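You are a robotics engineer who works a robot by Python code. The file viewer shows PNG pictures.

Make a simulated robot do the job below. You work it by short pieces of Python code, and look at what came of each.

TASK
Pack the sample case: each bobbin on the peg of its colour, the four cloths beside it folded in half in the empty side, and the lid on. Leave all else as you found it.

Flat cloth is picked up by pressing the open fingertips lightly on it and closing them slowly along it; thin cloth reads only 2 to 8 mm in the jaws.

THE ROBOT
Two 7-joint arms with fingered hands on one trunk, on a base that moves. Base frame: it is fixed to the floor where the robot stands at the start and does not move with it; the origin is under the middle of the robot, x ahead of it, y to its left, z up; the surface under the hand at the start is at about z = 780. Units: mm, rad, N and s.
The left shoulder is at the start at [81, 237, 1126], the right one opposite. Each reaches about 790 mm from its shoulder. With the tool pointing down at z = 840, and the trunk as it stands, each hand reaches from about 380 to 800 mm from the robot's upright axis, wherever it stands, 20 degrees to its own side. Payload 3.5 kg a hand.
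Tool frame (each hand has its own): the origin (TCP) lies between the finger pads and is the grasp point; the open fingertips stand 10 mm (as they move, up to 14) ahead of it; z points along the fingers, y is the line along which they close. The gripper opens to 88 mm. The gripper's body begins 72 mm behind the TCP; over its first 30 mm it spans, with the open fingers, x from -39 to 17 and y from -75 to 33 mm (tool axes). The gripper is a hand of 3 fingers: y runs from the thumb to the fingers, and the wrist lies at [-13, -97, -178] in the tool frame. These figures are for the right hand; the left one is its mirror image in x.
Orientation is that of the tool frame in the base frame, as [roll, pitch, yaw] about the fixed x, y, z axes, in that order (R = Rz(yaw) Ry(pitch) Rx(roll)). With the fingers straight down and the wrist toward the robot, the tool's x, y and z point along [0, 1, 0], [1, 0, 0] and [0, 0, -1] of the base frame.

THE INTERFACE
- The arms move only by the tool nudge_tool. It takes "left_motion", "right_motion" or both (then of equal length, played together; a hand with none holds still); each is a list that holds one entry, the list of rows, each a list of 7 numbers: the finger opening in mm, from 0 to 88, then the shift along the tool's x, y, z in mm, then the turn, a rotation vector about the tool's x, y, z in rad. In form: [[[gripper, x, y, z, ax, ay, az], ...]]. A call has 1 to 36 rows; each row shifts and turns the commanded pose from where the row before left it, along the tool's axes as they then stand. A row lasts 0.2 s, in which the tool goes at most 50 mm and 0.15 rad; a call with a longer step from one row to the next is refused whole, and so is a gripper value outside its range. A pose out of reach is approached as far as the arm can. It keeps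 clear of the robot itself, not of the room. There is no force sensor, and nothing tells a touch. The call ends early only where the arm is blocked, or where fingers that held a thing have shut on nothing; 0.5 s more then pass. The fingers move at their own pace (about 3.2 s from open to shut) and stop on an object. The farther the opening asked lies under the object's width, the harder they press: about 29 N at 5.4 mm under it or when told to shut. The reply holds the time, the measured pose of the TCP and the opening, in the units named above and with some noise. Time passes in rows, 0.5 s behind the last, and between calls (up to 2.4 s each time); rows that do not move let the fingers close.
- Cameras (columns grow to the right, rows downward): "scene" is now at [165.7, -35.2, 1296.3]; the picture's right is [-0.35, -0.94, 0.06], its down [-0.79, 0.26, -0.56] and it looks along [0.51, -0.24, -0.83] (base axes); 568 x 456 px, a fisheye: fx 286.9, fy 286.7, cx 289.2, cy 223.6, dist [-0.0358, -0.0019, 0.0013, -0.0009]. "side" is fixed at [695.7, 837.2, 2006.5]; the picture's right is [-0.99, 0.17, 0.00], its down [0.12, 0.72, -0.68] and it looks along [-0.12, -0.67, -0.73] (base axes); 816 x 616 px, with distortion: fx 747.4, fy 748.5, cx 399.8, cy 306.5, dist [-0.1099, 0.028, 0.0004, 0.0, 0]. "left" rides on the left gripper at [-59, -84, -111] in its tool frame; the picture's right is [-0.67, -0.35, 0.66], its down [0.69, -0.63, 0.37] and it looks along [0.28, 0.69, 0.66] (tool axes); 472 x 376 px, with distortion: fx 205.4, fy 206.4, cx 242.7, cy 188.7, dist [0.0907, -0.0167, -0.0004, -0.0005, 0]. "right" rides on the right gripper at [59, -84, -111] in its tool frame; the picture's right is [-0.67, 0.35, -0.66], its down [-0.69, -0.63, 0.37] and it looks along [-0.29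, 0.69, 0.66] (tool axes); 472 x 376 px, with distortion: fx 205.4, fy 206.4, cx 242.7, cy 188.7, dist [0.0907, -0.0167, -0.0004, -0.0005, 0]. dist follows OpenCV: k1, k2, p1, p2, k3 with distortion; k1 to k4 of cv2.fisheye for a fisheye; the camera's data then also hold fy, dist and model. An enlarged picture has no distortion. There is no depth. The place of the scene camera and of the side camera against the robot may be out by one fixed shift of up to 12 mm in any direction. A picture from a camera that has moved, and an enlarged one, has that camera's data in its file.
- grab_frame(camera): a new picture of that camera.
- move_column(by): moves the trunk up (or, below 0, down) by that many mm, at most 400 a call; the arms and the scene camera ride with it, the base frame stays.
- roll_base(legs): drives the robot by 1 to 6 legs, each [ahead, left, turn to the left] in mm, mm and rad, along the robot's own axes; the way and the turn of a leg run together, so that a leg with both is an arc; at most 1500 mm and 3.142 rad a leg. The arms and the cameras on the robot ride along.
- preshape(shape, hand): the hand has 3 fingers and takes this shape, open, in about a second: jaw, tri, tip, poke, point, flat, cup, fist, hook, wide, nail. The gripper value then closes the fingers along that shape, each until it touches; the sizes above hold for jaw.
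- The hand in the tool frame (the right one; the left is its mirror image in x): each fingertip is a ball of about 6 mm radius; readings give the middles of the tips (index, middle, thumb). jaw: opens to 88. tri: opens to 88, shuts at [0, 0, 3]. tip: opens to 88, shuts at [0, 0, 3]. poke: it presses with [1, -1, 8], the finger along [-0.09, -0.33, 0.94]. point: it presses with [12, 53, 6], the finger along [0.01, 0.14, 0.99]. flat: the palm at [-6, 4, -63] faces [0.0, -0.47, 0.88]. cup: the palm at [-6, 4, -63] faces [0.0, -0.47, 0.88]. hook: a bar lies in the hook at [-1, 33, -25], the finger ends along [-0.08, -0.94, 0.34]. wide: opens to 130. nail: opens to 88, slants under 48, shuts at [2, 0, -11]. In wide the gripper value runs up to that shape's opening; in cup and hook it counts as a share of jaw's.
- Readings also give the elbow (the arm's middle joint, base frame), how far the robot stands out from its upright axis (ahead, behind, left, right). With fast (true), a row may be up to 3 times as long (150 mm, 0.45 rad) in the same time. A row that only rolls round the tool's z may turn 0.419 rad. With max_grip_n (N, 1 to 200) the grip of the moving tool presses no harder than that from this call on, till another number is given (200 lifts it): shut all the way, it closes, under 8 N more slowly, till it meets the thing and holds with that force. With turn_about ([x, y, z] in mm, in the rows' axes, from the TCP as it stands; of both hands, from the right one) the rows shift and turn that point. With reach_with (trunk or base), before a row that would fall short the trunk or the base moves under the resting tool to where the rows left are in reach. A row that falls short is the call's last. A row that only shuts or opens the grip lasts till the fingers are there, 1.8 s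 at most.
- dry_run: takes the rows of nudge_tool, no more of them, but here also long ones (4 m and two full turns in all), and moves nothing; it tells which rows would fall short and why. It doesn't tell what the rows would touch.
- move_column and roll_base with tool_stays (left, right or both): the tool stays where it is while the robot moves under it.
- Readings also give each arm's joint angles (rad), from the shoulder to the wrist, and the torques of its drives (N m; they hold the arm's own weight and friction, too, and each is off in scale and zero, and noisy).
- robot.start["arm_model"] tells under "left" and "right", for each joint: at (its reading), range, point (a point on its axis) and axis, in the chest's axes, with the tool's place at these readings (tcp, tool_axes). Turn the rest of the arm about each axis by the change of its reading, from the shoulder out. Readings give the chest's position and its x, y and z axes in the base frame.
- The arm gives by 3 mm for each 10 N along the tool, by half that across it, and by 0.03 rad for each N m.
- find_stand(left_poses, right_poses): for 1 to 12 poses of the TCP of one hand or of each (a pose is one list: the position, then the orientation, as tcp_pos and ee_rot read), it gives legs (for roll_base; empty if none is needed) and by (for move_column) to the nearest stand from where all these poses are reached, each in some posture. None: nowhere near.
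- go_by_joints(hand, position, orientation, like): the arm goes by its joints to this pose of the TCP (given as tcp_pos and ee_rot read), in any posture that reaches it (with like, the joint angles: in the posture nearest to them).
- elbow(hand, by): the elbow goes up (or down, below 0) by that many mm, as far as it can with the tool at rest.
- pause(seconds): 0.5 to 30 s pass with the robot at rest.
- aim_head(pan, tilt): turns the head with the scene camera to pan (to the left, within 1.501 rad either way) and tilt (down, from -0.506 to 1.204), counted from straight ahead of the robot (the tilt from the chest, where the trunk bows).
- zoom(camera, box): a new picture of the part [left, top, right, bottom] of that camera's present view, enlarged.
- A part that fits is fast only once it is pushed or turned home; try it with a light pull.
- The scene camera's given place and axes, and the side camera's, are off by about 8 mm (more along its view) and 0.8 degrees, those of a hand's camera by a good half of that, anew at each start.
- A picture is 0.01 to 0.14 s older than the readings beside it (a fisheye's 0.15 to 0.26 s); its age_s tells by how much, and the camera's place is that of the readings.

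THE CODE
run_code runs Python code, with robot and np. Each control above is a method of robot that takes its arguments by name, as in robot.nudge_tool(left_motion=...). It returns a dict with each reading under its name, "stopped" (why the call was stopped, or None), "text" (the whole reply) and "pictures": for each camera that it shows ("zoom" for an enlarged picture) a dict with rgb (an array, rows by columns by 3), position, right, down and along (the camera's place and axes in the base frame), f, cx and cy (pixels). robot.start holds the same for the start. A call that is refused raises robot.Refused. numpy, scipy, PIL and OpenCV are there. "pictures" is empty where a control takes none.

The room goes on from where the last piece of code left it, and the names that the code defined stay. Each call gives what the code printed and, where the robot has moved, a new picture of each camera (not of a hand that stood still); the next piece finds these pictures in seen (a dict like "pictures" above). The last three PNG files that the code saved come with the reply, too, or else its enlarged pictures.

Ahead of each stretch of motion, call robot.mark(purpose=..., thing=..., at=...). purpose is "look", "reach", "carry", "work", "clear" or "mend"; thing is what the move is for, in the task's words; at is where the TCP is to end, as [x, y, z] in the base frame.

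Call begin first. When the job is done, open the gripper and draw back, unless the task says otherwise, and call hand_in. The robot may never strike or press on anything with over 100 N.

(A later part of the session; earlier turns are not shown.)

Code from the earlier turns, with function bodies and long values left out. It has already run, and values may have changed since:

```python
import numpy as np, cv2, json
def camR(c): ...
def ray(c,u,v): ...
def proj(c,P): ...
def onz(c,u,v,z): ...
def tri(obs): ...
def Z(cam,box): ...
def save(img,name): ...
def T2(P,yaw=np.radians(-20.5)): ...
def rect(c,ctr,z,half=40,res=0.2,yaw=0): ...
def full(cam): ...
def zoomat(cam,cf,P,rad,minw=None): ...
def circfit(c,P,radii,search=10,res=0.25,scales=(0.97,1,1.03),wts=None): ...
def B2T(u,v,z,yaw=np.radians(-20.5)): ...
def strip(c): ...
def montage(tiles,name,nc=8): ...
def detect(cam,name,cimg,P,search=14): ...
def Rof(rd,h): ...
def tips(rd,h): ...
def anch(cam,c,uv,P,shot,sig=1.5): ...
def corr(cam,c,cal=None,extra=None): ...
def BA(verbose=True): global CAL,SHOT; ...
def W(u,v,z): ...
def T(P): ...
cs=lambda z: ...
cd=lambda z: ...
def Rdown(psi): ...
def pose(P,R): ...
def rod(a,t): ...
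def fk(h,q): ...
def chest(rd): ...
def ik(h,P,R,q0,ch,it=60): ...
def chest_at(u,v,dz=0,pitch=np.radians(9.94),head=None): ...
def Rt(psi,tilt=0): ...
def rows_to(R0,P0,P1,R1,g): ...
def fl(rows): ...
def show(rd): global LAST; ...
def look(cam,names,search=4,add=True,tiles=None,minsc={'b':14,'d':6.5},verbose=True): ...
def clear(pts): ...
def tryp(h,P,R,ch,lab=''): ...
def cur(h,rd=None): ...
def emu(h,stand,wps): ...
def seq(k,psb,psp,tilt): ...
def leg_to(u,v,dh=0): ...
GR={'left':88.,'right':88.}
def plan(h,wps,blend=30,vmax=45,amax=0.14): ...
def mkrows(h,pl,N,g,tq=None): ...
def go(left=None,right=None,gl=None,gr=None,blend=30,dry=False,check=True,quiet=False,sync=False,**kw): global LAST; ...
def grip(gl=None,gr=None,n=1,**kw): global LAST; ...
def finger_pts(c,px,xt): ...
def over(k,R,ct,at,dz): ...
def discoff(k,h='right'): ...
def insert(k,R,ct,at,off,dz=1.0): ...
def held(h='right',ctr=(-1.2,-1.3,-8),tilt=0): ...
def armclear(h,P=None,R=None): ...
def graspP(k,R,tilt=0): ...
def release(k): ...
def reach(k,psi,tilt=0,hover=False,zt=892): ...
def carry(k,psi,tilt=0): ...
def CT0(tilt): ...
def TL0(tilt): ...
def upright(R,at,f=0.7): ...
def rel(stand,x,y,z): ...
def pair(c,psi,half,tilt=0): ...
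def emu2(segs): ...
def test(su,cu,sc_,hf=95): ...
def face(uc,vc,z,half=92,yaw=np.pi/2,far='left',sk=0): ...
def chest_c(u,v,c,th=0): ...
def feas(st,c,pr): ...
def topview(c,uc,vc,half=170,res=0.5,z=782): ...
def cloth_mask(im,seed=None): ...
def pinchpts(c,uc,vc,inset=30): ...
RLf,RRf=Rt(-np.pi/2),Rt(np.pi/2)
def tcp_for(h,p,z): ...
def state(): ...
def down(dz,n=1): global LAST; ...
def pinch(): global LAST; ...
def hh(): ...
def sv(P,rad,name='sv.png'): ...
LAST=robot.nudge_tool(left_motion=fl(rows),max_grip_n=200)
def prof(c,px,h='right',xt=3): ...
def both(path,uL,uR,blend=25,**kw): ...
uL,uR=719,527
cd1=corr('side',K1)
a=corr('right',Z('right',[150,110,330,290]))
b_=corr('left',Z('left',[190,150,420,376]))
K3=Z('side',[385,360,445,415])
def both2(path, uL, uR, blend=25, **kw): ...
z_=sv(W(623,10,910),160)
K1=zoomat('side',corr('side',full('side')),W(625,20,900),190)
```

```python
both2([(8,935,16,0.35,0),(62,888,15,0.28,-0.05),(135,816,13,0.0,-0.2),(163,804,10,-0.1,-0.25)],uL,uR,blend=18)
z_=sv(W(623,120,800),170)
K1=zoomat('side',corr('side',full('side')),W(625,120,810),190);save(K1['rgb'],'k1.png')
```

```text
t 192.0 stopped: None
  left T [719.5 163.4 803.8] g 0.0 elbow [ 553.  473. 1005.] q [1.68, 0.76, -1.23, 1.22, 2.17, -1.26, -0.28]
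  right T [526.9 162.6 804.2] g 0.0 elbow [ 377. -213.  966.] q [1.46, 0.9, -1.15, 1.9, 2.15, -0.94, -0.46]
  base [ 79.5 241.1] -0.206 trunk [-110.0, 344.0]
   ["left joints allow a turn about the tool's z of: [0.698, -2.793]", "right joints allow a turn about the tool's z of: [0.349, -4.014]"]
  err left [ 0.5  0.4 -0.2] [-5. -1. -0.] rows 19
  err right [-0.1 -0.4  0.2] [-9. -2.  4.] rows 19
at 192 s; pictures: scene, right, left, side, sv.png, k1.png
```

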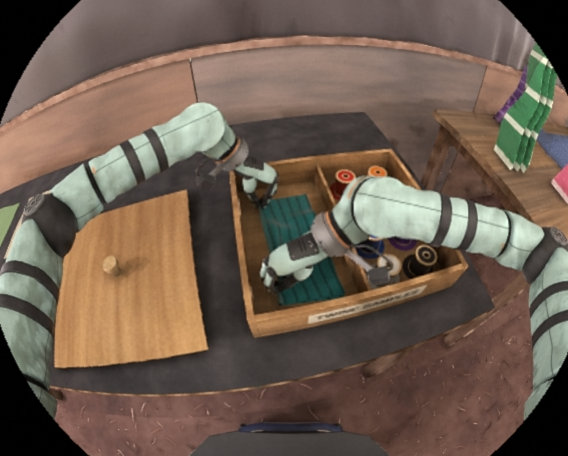

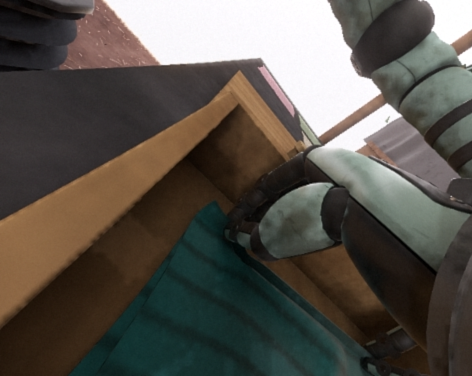

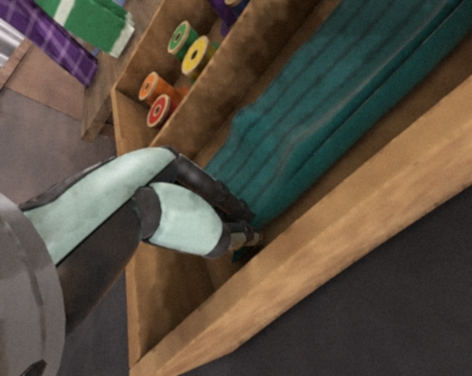

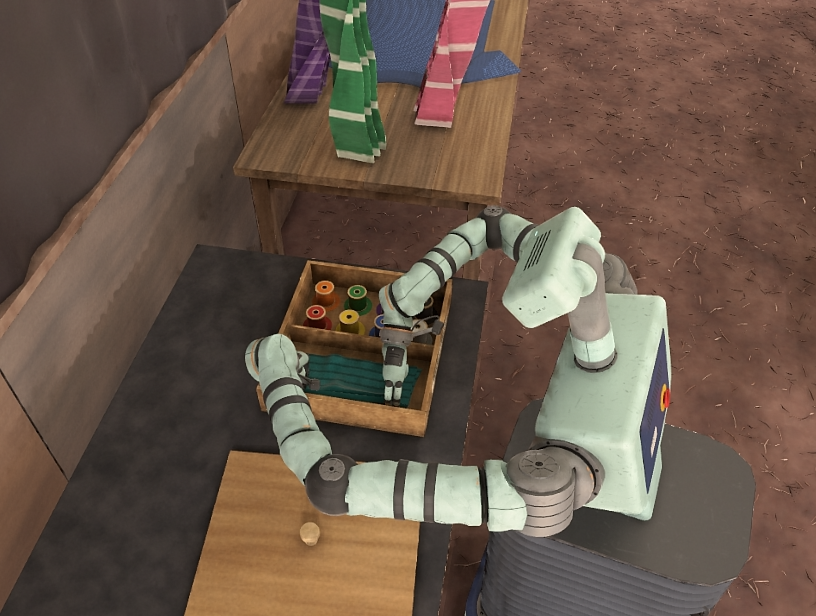

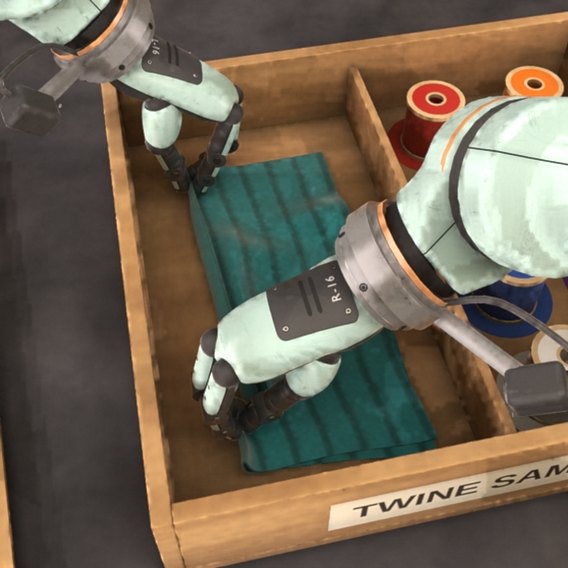

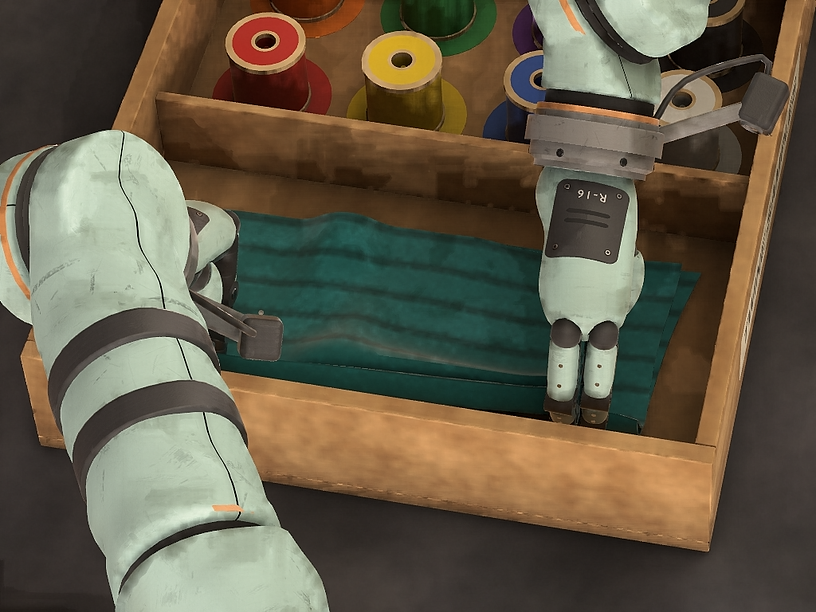

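```python
robot.mark(purpose='clear',thing='teal cloth',at=list(W(719,200,940)))
grip(gl=20,gr=20)
PL,RL=cur('left');PR,RR_=cur('right')
go(left=[(PL+W(0,-4,30),RL,12),(W(719,160,890),RLf,30),(W(715,215,935),RLf,35)],right=[(PR+W(0,-4,30),RR_,12),(W(527,160,890),RRf,30),(W(525,100,935),RRf,35)],gl=lambda s:20 if s<1.5 else 44,gr=lambda s:20 if s<1.5 else 44,sync=True)
z_=sv(W(623,120,800),170)
K1=zoomat('side',corr('side',full('side')),W(625,120,810),190);save(K1['rgb'],'k1.png')
save(np.hstack([full('left')['rgb'],full('right')['rgb']]),'hh.png')
```

```text
grip t 193.3 None [('left', 19.6, [720.4, 164.0, 804.0]), ('right', 21.7, [525.9, 163.1, 803.6])]
t 195.3 stopped: None
  left T [714.7 215.9 935.5] g 42.7 elbow [ 541.  530. 1064.] q [1.8, 1.0, -1.12, 1.36, 2.41, -1.44, -0.22]
  right T [525.6  99.6 934.5] g 43.0 elbow [ 365. -227. 1076.] q [1.82, 1.09, -1.13, 1.91, 2.48, -1.33, -0.22]
  base [ 79.5 241.1] -0.206 trunk [-110.0, 344.0]
   ["left joints allow a turn about the tool's z of: [0.698, -2.967]", "right joints allow a turn about the tool's z of: [3.142, -0.524]"]
  err left [-0.3  0.9  0.5] [-0. -5.  2.] rows 8
  err right [ 0.6 -0.4 -0.5] [ 6. -2.  0.] rows 8
at 195 s; pictures: scene, right, left, side, sv.png, k1.png, hh.png
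```

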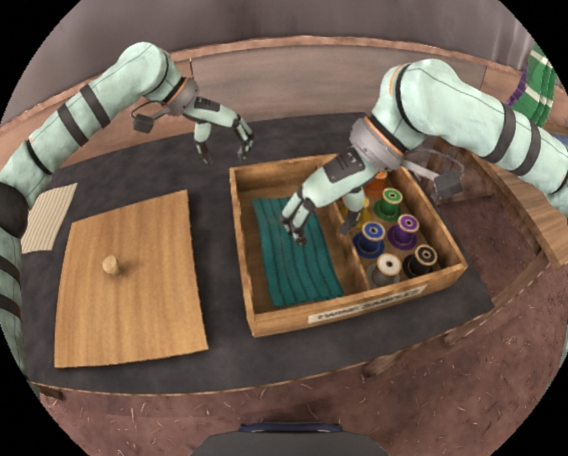

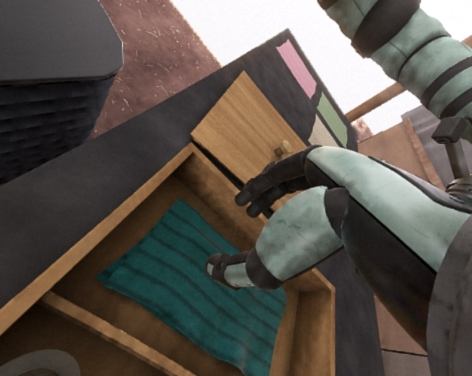

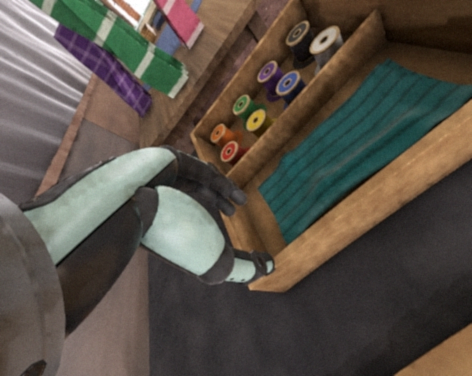

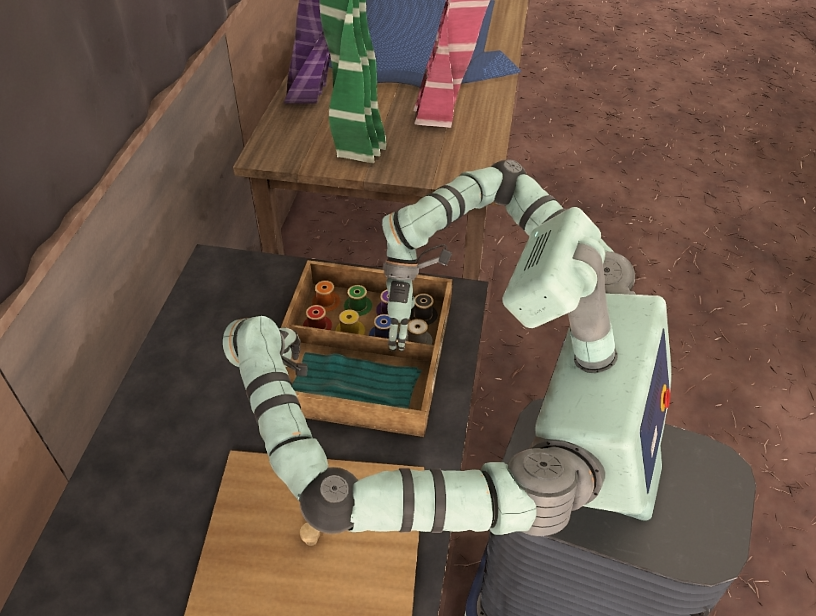

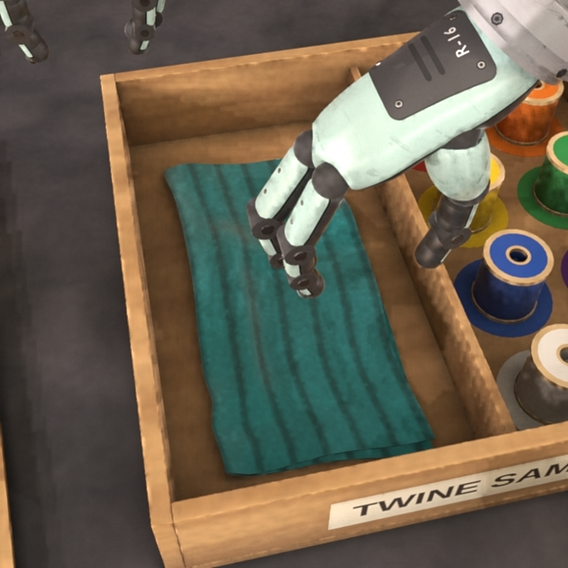

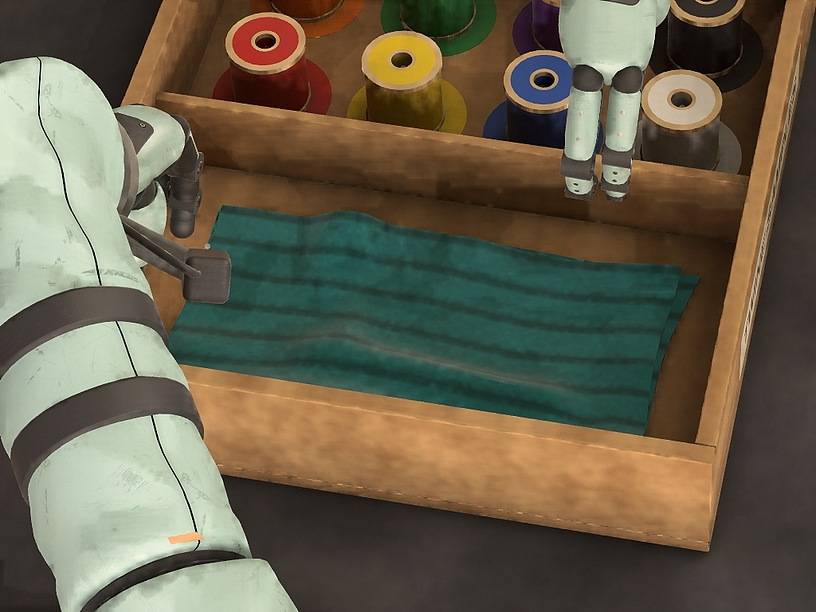

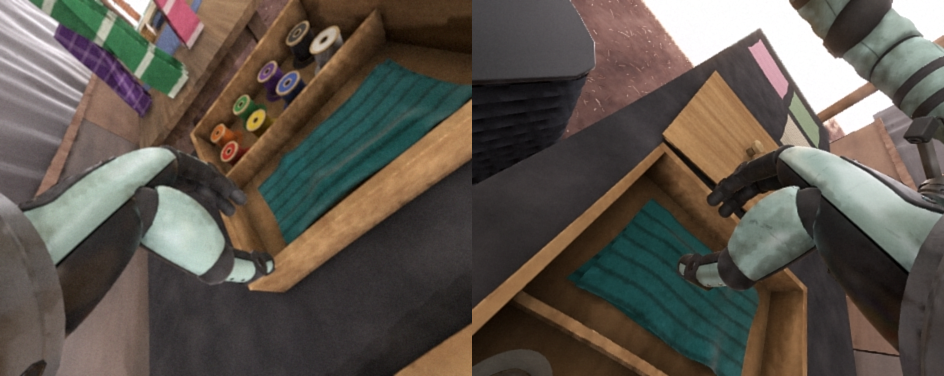

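```python
save(np.hstack([topview(z_,623,120,z=793,res=0.6),topview(corr('side',K1),623,120,z=793,res=0.6)]),'t0.png')
robot.mark(purpose='reach',thing='pink cloth',at=list(W(640,1145,790)))
r=robot.roll_base(legs=[leg_to(12,1195,-0.206)]);show(r)
cf=corr('scene',full('scene'));zt_=corr('scene',zoomat('scene',cf,W(546,1145,782),200))
save(topview(zt_,546,1145),'t.png')
```

```text
t 200.3 stopped: None
  left T [ 656.4 1139.9  934.8] g 42.7 elbow [ 491. 1460. 1063.] q [1.79, 1.0, -1.12, 1.35, 2.42, -1.44, -0.22]
  right T [ 464.  1029.4  934.3] g 43.0 elbow [ 294.  708. 1076.] q [1.82, 1.09, -1.13, 1.91, 2.49, -1.34, -0.21]
  base [  25.2 1184.5] -0.239 trunk [-110.0, 344.0]
at 200 s; pictures: scene, right, left, side, t0.png, t.png
```

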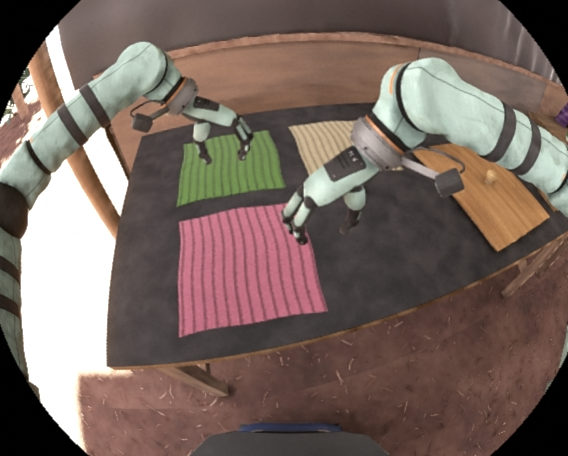

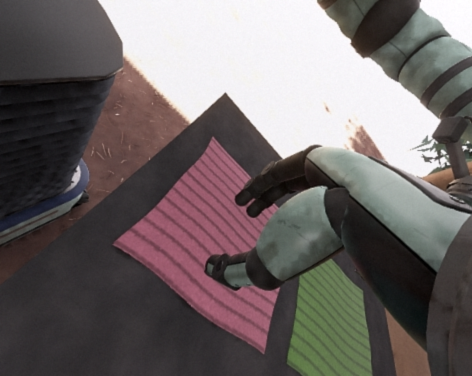

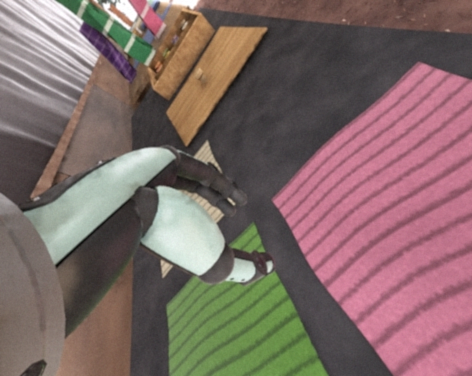

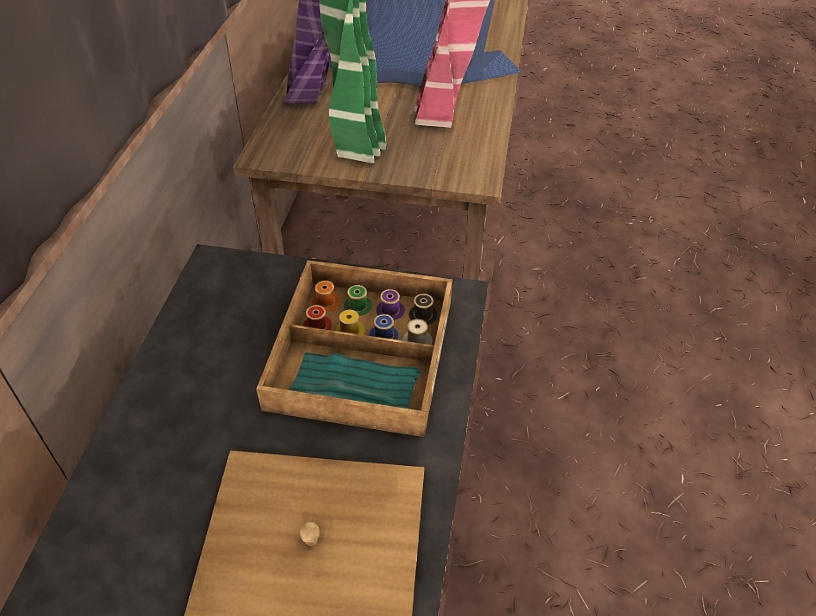

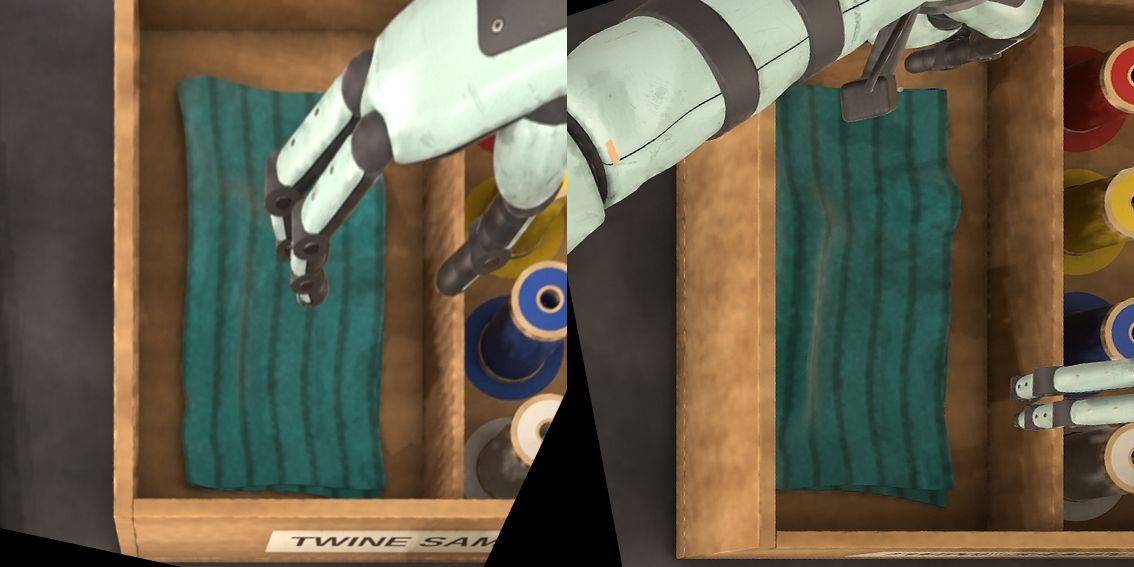

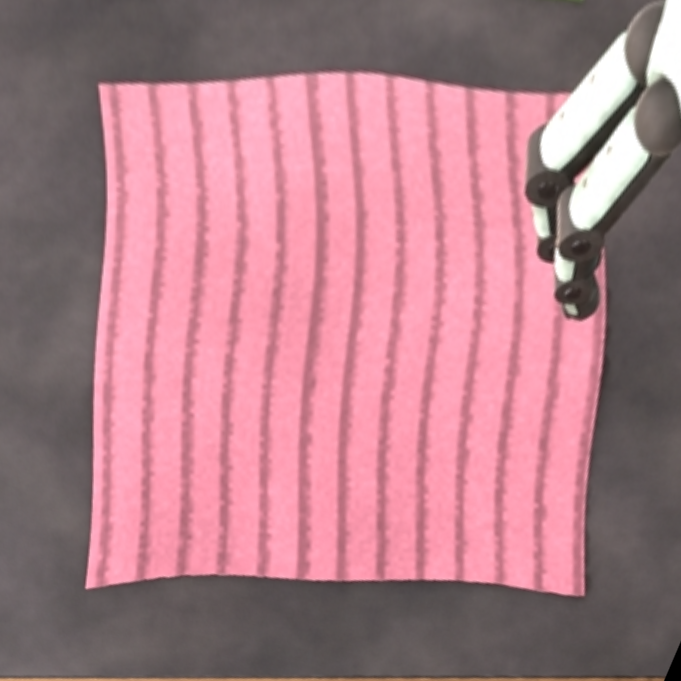

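```python
def approach(pp,name,RL=None,RR_=None,zh=850):
    RL=RLf if RL is None else RL;RR_=RRf if RR_ is None else RR_
    robot.mark(purpose='reach',thing=name,at=list(tcp_for('left',pp[0],791)))
    go(left=[(tcp_for('left',pp[0],zh),RL),(tcp_for('left',pp[0],796),RL,18)],right=[(tcp_for('right',pp[1],zh),RR_),(tcp_for('right',pp[1],796),RR_,18)],gl=44,gr=44,sync=True,blend=30)
def pinch2(pp,name,ztip=787.7,dz=0.3):
    global LAST
    robot.mark(purpose='work',thing=name,at=list(tcp_for('left',pp[0],790)));a={}
    for h,p in zip(('left','right'),pp):
        P,R=cur(h);t=tcp_for(h,p,0)-P;t[2]=ztip-np.sort(tips(LAST,h)[:,2])[:2].mean();d=R.T@t;dn=R.T@np.array([0,0,-dz])
        a[h+'_motion']=fl([[44,d[0],d[1],d[2]*0.55,0,0,0],[44,0,0,d[2]*0.45,0,0,0]]+[[0,*dn,0,0,0]]*10)
    LAST=robot.nudge_tool(max_grip_n=200,**a);GR['left']=GR['right']=0
    print(LAST['clock'],LAST['stopped'],LAST['left_grip_width'],LAST['right_grip_width']);state()
pp=np.array([[650,1140.3],[456.5,1146.3]])
approach(pp,'pink cloth');pinch2(pp,'pink cloth')
z_=sv(W(547,1145,782),190);save(topview(z_,547,1145),'t.png');hh()
```

```text
t 202.3 stopped: None
  left T [ 648.9 1140.9  796.3] g 42.7 elbow [ 488. 1470.  992.] q [1.54, 0.96, -1.16, 1.44, 2.17, -1.16, -0.34]
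  right T [ 455.2 1147.1  796. ] g 43.0 elbow [357. 785. 998.] q [1.68, 0.7, -1.31, 1.87, 1.96, -1.05, -0.07]
  base [  25.2 1184.2] -0.239 trunk [-110.0, 344.0]
   ["left joints allow a turn about the tool's z of: [1.222, -2.967]", "right joints allow a turn about the tool's z of: [2.094, -1.571]"]
  err left [-0.1  0.6  0.3] [ 1.  4. -1.] rows 8
  err right [-0.3  0.8  0. ] [-3.  3. -2.] rows 8
210.2 None 0.0 0.0
left [ 648.9 1140.1  789.6] tipz [788.  787.2 787.4] tq [12.67, 3.02, 4.62, -1.14, -0.2, 0.12, -0.06] [[-5.5, -1.5, 1.6], [8.2, -0.5, 2.4], [2.0, 1.9, 2.2]]
right [ 455.5 1146.1  788.1] tipz [786.8 788.4 790.5] tq [12.86, 2.83, 5.77, -0.01, 0.24, 0.15, -0.02] [[4.9, -3.7, 1.3], [-8.8, -7.0, -0.3], [-1.7, 8.9, -2.4]]
at 213 s; pictures: scene, right, left, side, sv.png, t.png, hh.png
```

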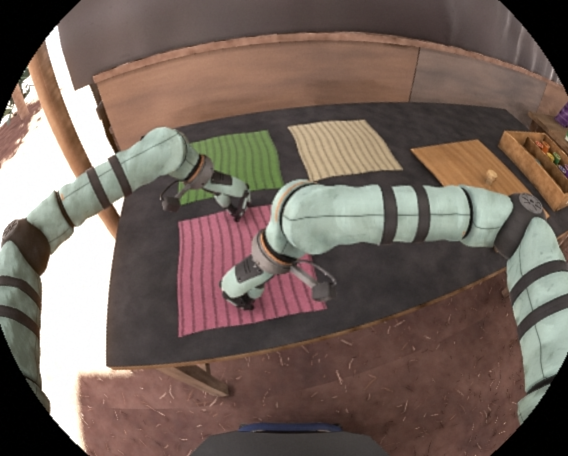

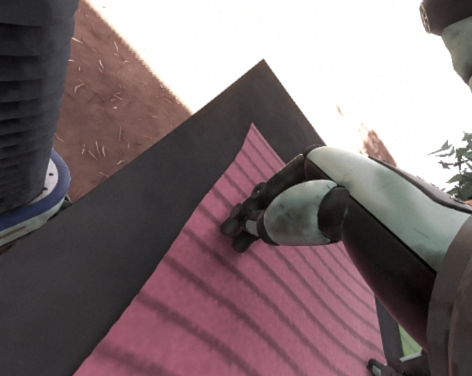

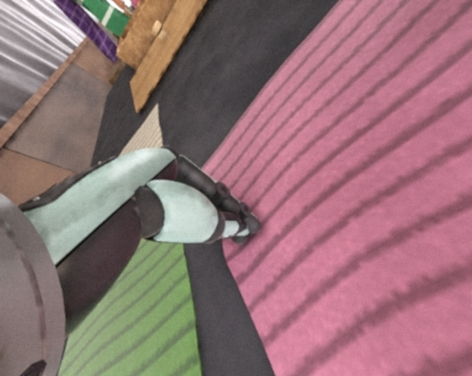

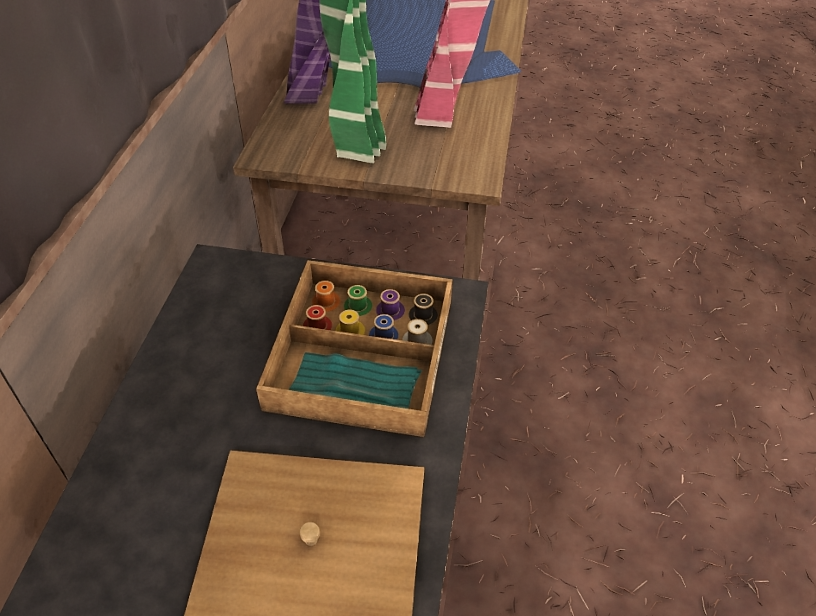

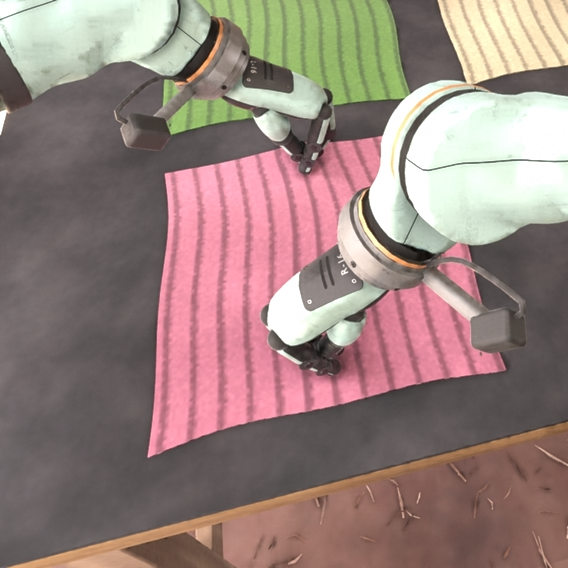

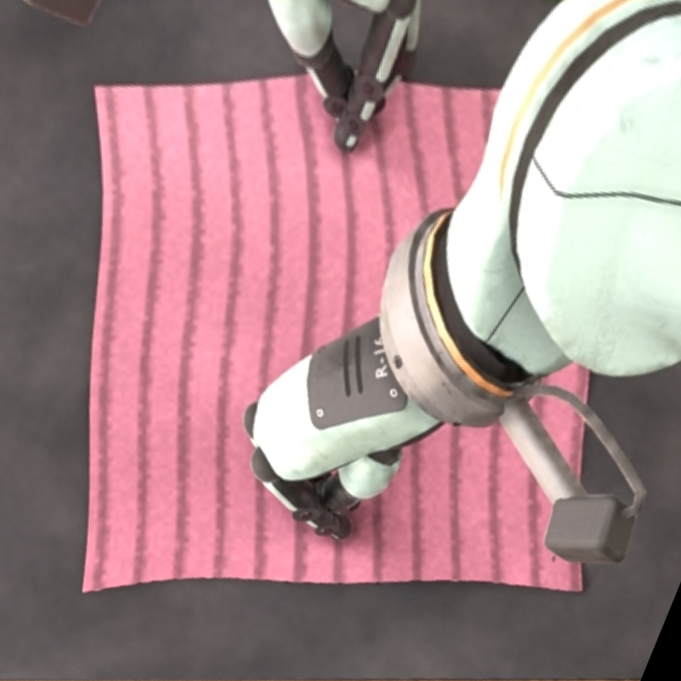

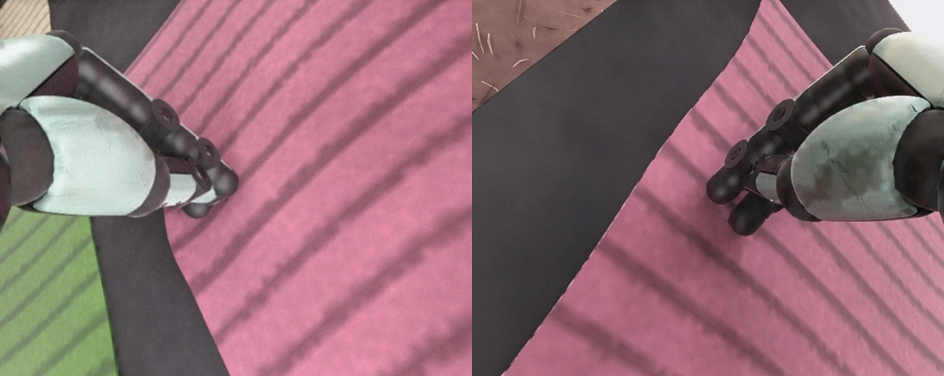

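```python
robot.mark(purpose='mend',thing='pink cloth',at=list(tcp_for('left',pp[0],790)))
LAST=robot.nudge_tool(**{h+'_motion':fl([[0,0,0,-7,0,0,0],[44,0,0,0,0,0,0]]) for h in('left','right')});GR['left']=GR['right']=44;state()
def press(pp,ztip=785.7):
    global LAST
    a={}
    for h,p in zip(('left','right'),pp):
        P,R=cur(h);t=tcp_for(h,p,0)-P;t[2]=ztip-tips(LAST,h)[:,2].mean();d=R.T@t
        a[h+'_motion']=fl([[44,d[0],d[1],d[2]*0.55,0,0,0],[44,0,0,d[2]*0.45,0,0,0]])
    LAST=robot.nudge_tool(**a);state()
press(pp)
```

```text
left [ 648.6 1140.5  794.6] tipz [790.5 790.3 791.6] tq [14.4, 3.49, 5.88, -0.69, 0.16, 0.42, -0.03] [[-5.9, 28.1, 4.1], [9.4, 27.0, 4.3], [0.4, -29.2, 3.0]]
right [ 455.7 1146.6  794.8] tipz [791.4 791.5 791.9] tq [12.58, 3.05, 6.06, -0.21, 0.19, 0.19, -0.03] [[5.8, 27.8, 3.3], [-10.1, 29.1, 3.2], [-1.2, -30.1, 3.0]]
left [ 648.9 1140.3  790.8] tipz [786.8 787.7 787.8] tq [13.38, 2.72, 5.04, -0.88, 0.07, 0.17, -0.04] [[-5.9, 28.1, 4.1], [9.0, 26.7, 3.1], [0.4, -29.2, 3.0]]
right [ 455.9 1146.4  789.7] tipz [786.9 787.3 787.1] tq [12.08, 2.62, 5.8, -0.19, 0.19, 0.08, -0.08] [[5.7, 27.3, 2.7], [-9.2, 29.0, 2.3], [-0.1, -28.8, 2.7]]
at 217 s; pictures: scene, right, left, side
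```

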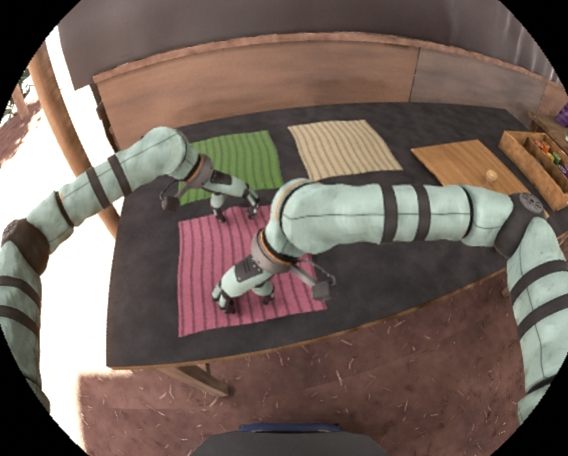

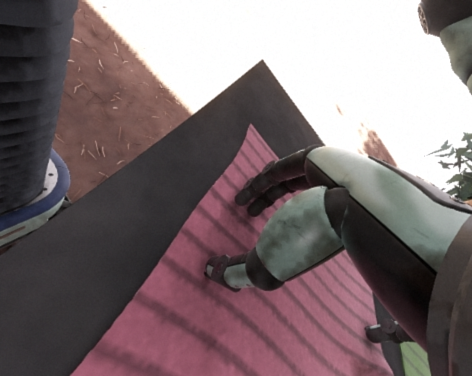

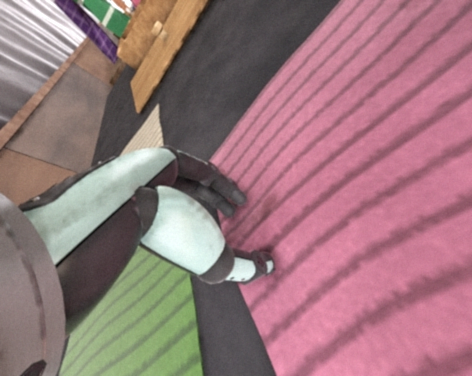

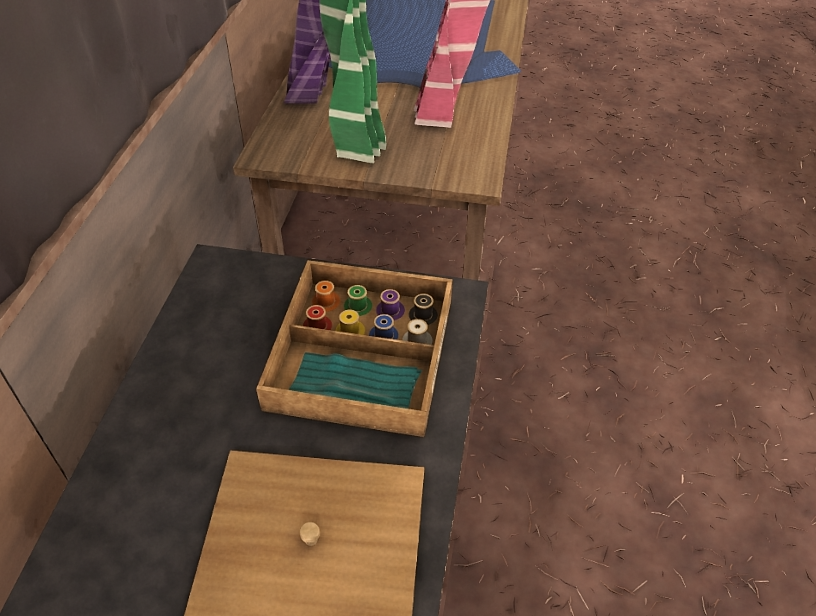

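```python
robot.mark(purpose='work',thing='pink cloth',at=list(tcp_for('left',pp[0],790)))
def shut(pre,dz=0.3):
    global LAST
    a={}
    for h in('left','right'):
        R=cur(h)[1];dn=R.T@np.array([0,0,-1.])
        a[h+'_motion']=fl([[44,*(dn*pre[h]),0,0,0],[44,*(dn*0.02),0,0,0]]+[[0,*(dn*dz),0,0,0]]*9)
    LAST=robot.nudge_tool(max_grip_n=200,**a);GR['left']=GR['right']=0
    print(LAST['clock'],LAST['stopped'],LAST['left_grip_width'],LAST['right_grip_width']);state()
shut({'left':1.0,'right':1.5})
z_=sv(W(547,1145,782),190);save(topview(z_,547,1145),'t.png');hh()
```

```text
221.6 None 6.3 3.1
left [ 648.1 1139.8  789.1] tipz [786.9 786.7 788.3] tq [11.88, 2.98, 3.99, -1.58, -0.35, 0.12, -0.14] [[-7.8, 10.6, 2.2], [9.2, 6.7, 2.4], [-5.1, -0.3, 0.8]]
right [ 455.6 1146.   788.8] tipz [785.9 786.6 790.9] tq [9.33, 1.74, 2.79, 0.28, 0.32, -0.39, -0.04] [[9.2, 9.6, 2.9], [-9.2, 3.2, 2.2], [1.9, 3.6, -2.1]]
at 222 s; pictures: scene, right, left, side, sv.png, t.png, hh.png
```

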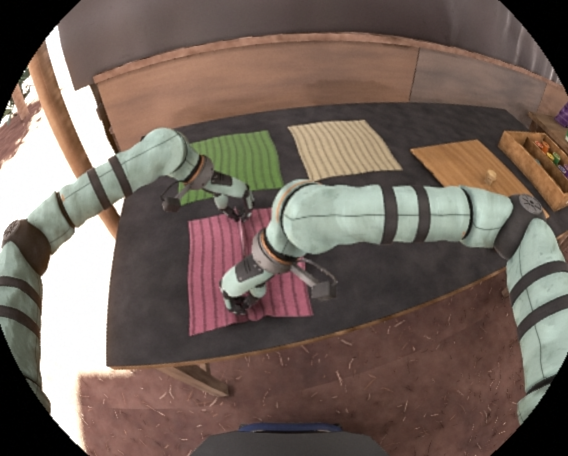

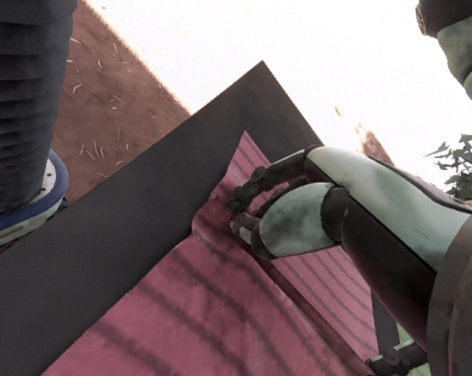

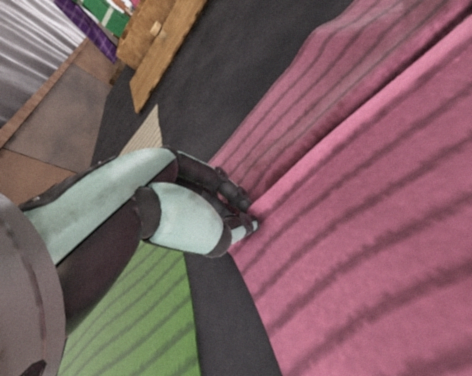

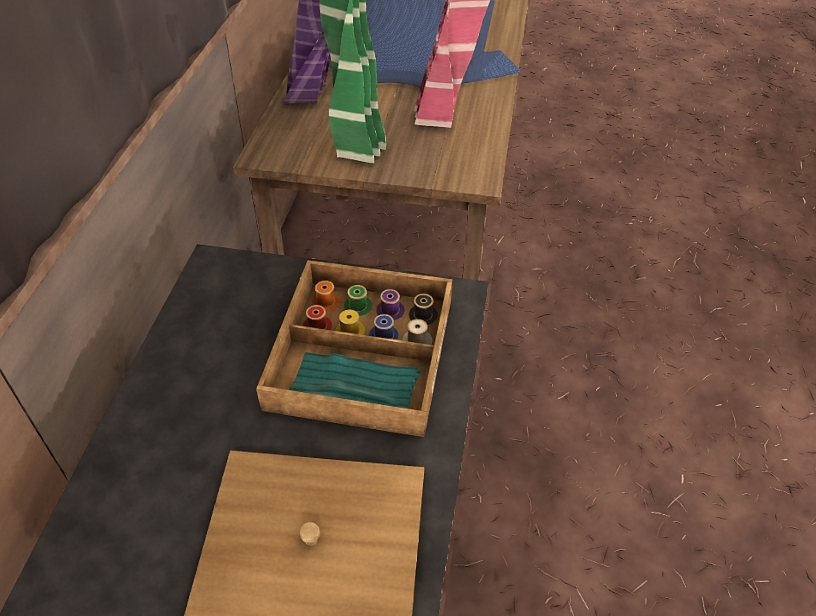

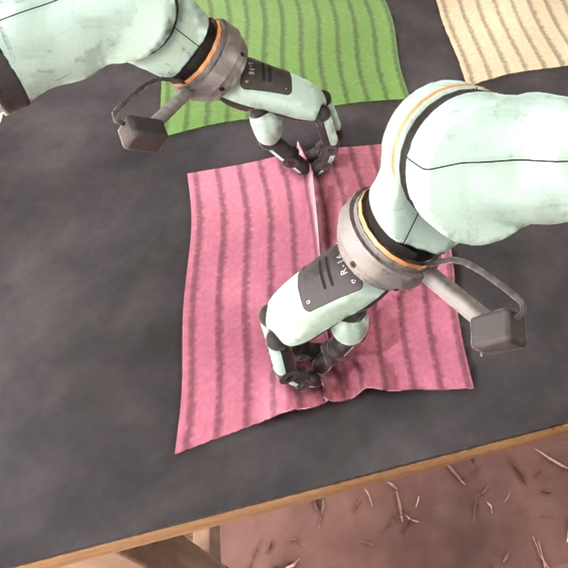

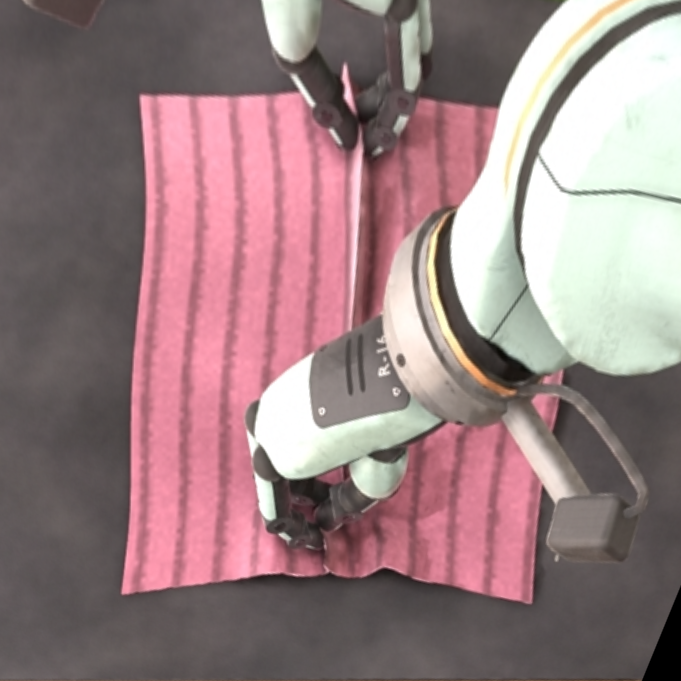

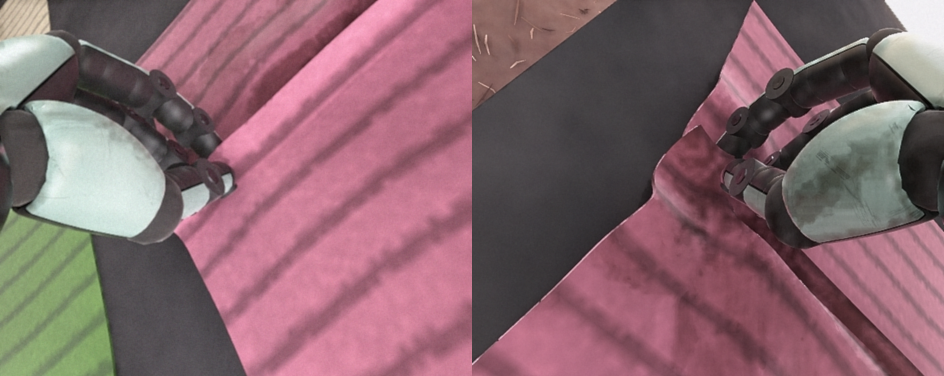

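```python
def lift(name,dv=0,du=0,dz=190,spread=1.5):
    PL,RL=cur('left');PR,RR_=cur('right');vm=(T(PL)[1]+T(PR)[1])/2+dv
    eL=W(T(PL)[0]+du+spread,vm,PL[2]+dz);eR=W(T(PR)[0]+du-spread,vm,PL[2]+dz)
    robot.mark(purpose='carry',thing=name,at=list(eL))
    go(left=[(PL+[0,0,25],RL,10),(PL+[0,0,130],RL,25),(eL,RLf,25)],right=[(PR+[0,0,25],RR_,10),(PR+[0,0,130],RR_,25),(eR,RRf,25)],sync=True)
    state();z=sv((cur('left')[0]+cur('right')[0])/2-[0,0,60],150)
    a=Z('right',[100,170,380,376]);b_=Z('left',[200,60,472,300])
    save(np.hstack([cv2.resize(a['rgb'],None,fx=1.2,fy=1.2),cv2.resize(b_['rgb'],None,fx=1.2,fy=1.2)]),'hh.png');return z
z_=lift('pink cloth',dv=-40)
```

```text
t 224.4 stopped: None
  left T [ 649.2 1103.4  975.5] g 5.9 elbow [ 494. 1428. 1085.] q [1.9, 0.91, -1.13, 1.28, 2.42, -1.48, -0.1]
  right T [ 454.9 1103.4  976.2] g 3.1 elbow [ 332.  758. 1102.] q [1.97, 0.9, -1.13, 1.85, 2.47, -1.35, -0.03]
  base [  25.2 1184.2] -0.239 trunk [-110.0, 344.0]
   ["left joints allow a turn about the tool's z of: [0.698, -2.793]", "right joints allow a turn about the tool's z of: [2.793, -0.698]"]
  err left [-0.4  0.5 -3.6] [-0. -2.  4.] rows 11
  err right [ 0.8  0.5 -2.9] [-5.  2. -2.] rows 11
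left [ 649.2 1103.4  975.5] tipz [973.3 973.1 974.7] tq [15.63, 3.5, 5.73, -3.68, -0.78, 0.45, -0.09] [[-7.8, 10.6, 2.2], [9.2, 6.7, 2.4], [-5.1, -0.3, 0.8]]
right [ 454.9 1103.4  976.2] tipz [974.5 974.  978.5] tq [12.78, 1.99, 5.77, -0.73, 1.21, 0.21, 0.17] [[6.2, 10.0, 1.6], [-9.2, 3.2, 2.2], [0.3, 3.5, -2.3]]
at 226 s; pictures: scene, right, left, side, sv.png, hh.png
```

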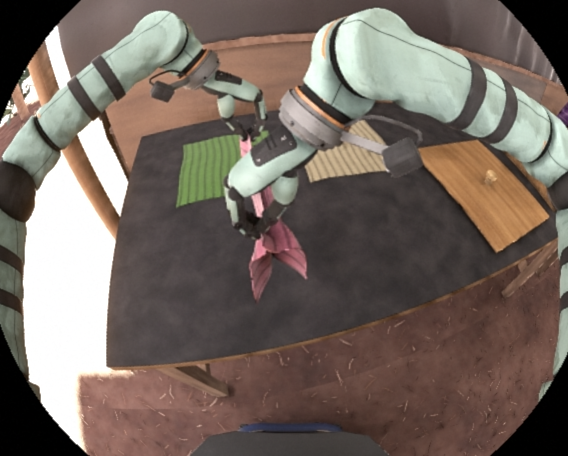

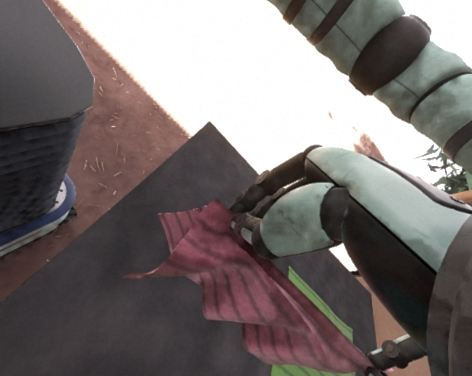

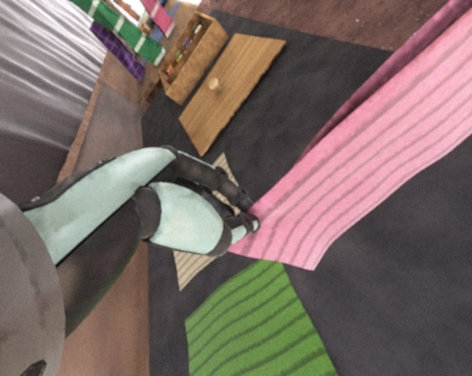

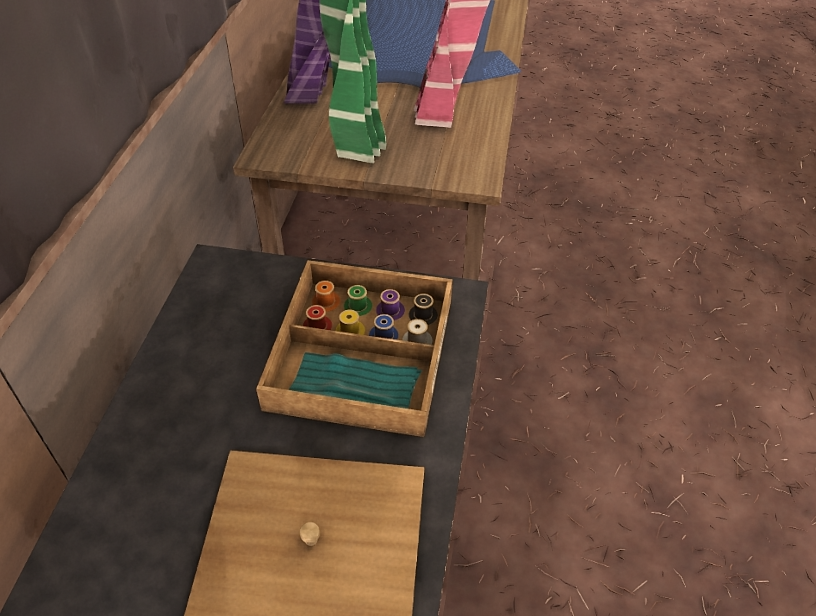

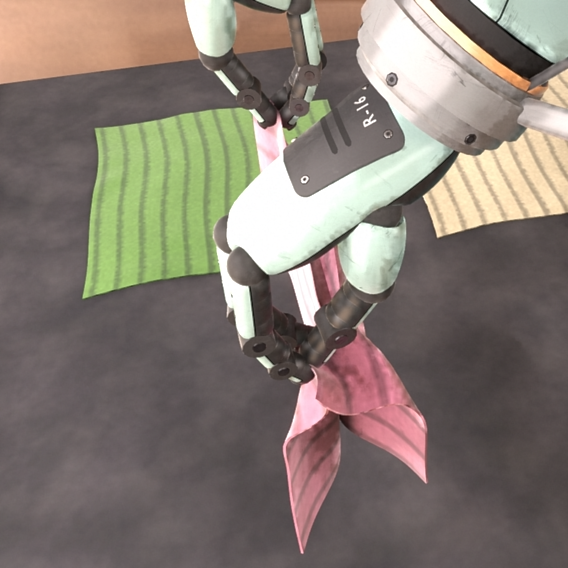

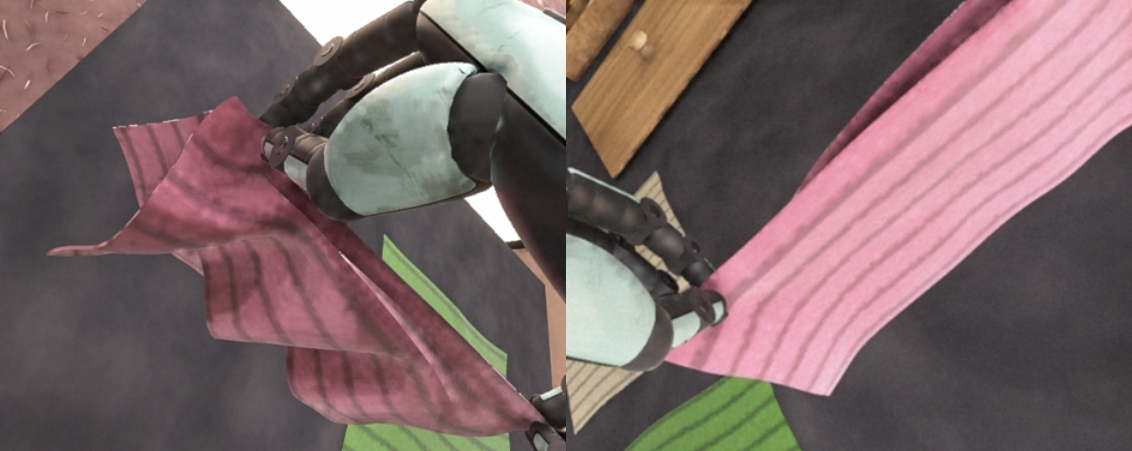

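```python
robot.mark(purpose='carry',thing='pink cloth',at=list(W(720,50,975)))
r=robot.roll_base(legs=[leg_to(92,130,-0.22)]);show(r);state()
z_=sv(W(623,60,900),170)
K1=zoomat('side',corr('side',full('side')),W(625,60,890),190);save(K1['rgb'],'k1.png')
```

```text
t 231.3 stopped: None
  left T [710.9  53.1 976.1] g 5.6 elbow [ 554.  377. 1085.] q [1.9, 0.91, -1.13, 1.28, 2.41, -1.48, -0.1]
  right T [516.2  52.5 976.2] g 3.1 elbow [ 395. -294. 1102.] q [1.97, 0.9, -1.13, 1.85, 2.47, -1.35, -0.03]
  base [ 84.4 128.1] -0.232 trunk [-111.0, 344.0]
left [710.9  53.1 976.1] tipz [973.9 973.7 975.3] tq [14.47, 3.81, 4.91, -4.24, -0.75, 0.47, -0.2] [[-7.8, 10.6, 2.2], [9.2, 6.7, 2.4], [-5.1, -0.3, 0.8]]
right [516.2  52.5 976.2] tipz [973.7 974.  978. ] tq [12.18, 1.98, 5.67, -0.57, 1.18, 0.24, 0.11] [[5.0, 10.2, 2.4], [-9.2, 3.2, 2.2], [-0.4, 5.4, -1.8]]
at 234 s; pictures: scene, right, left, side, sv.png, k1.png
```

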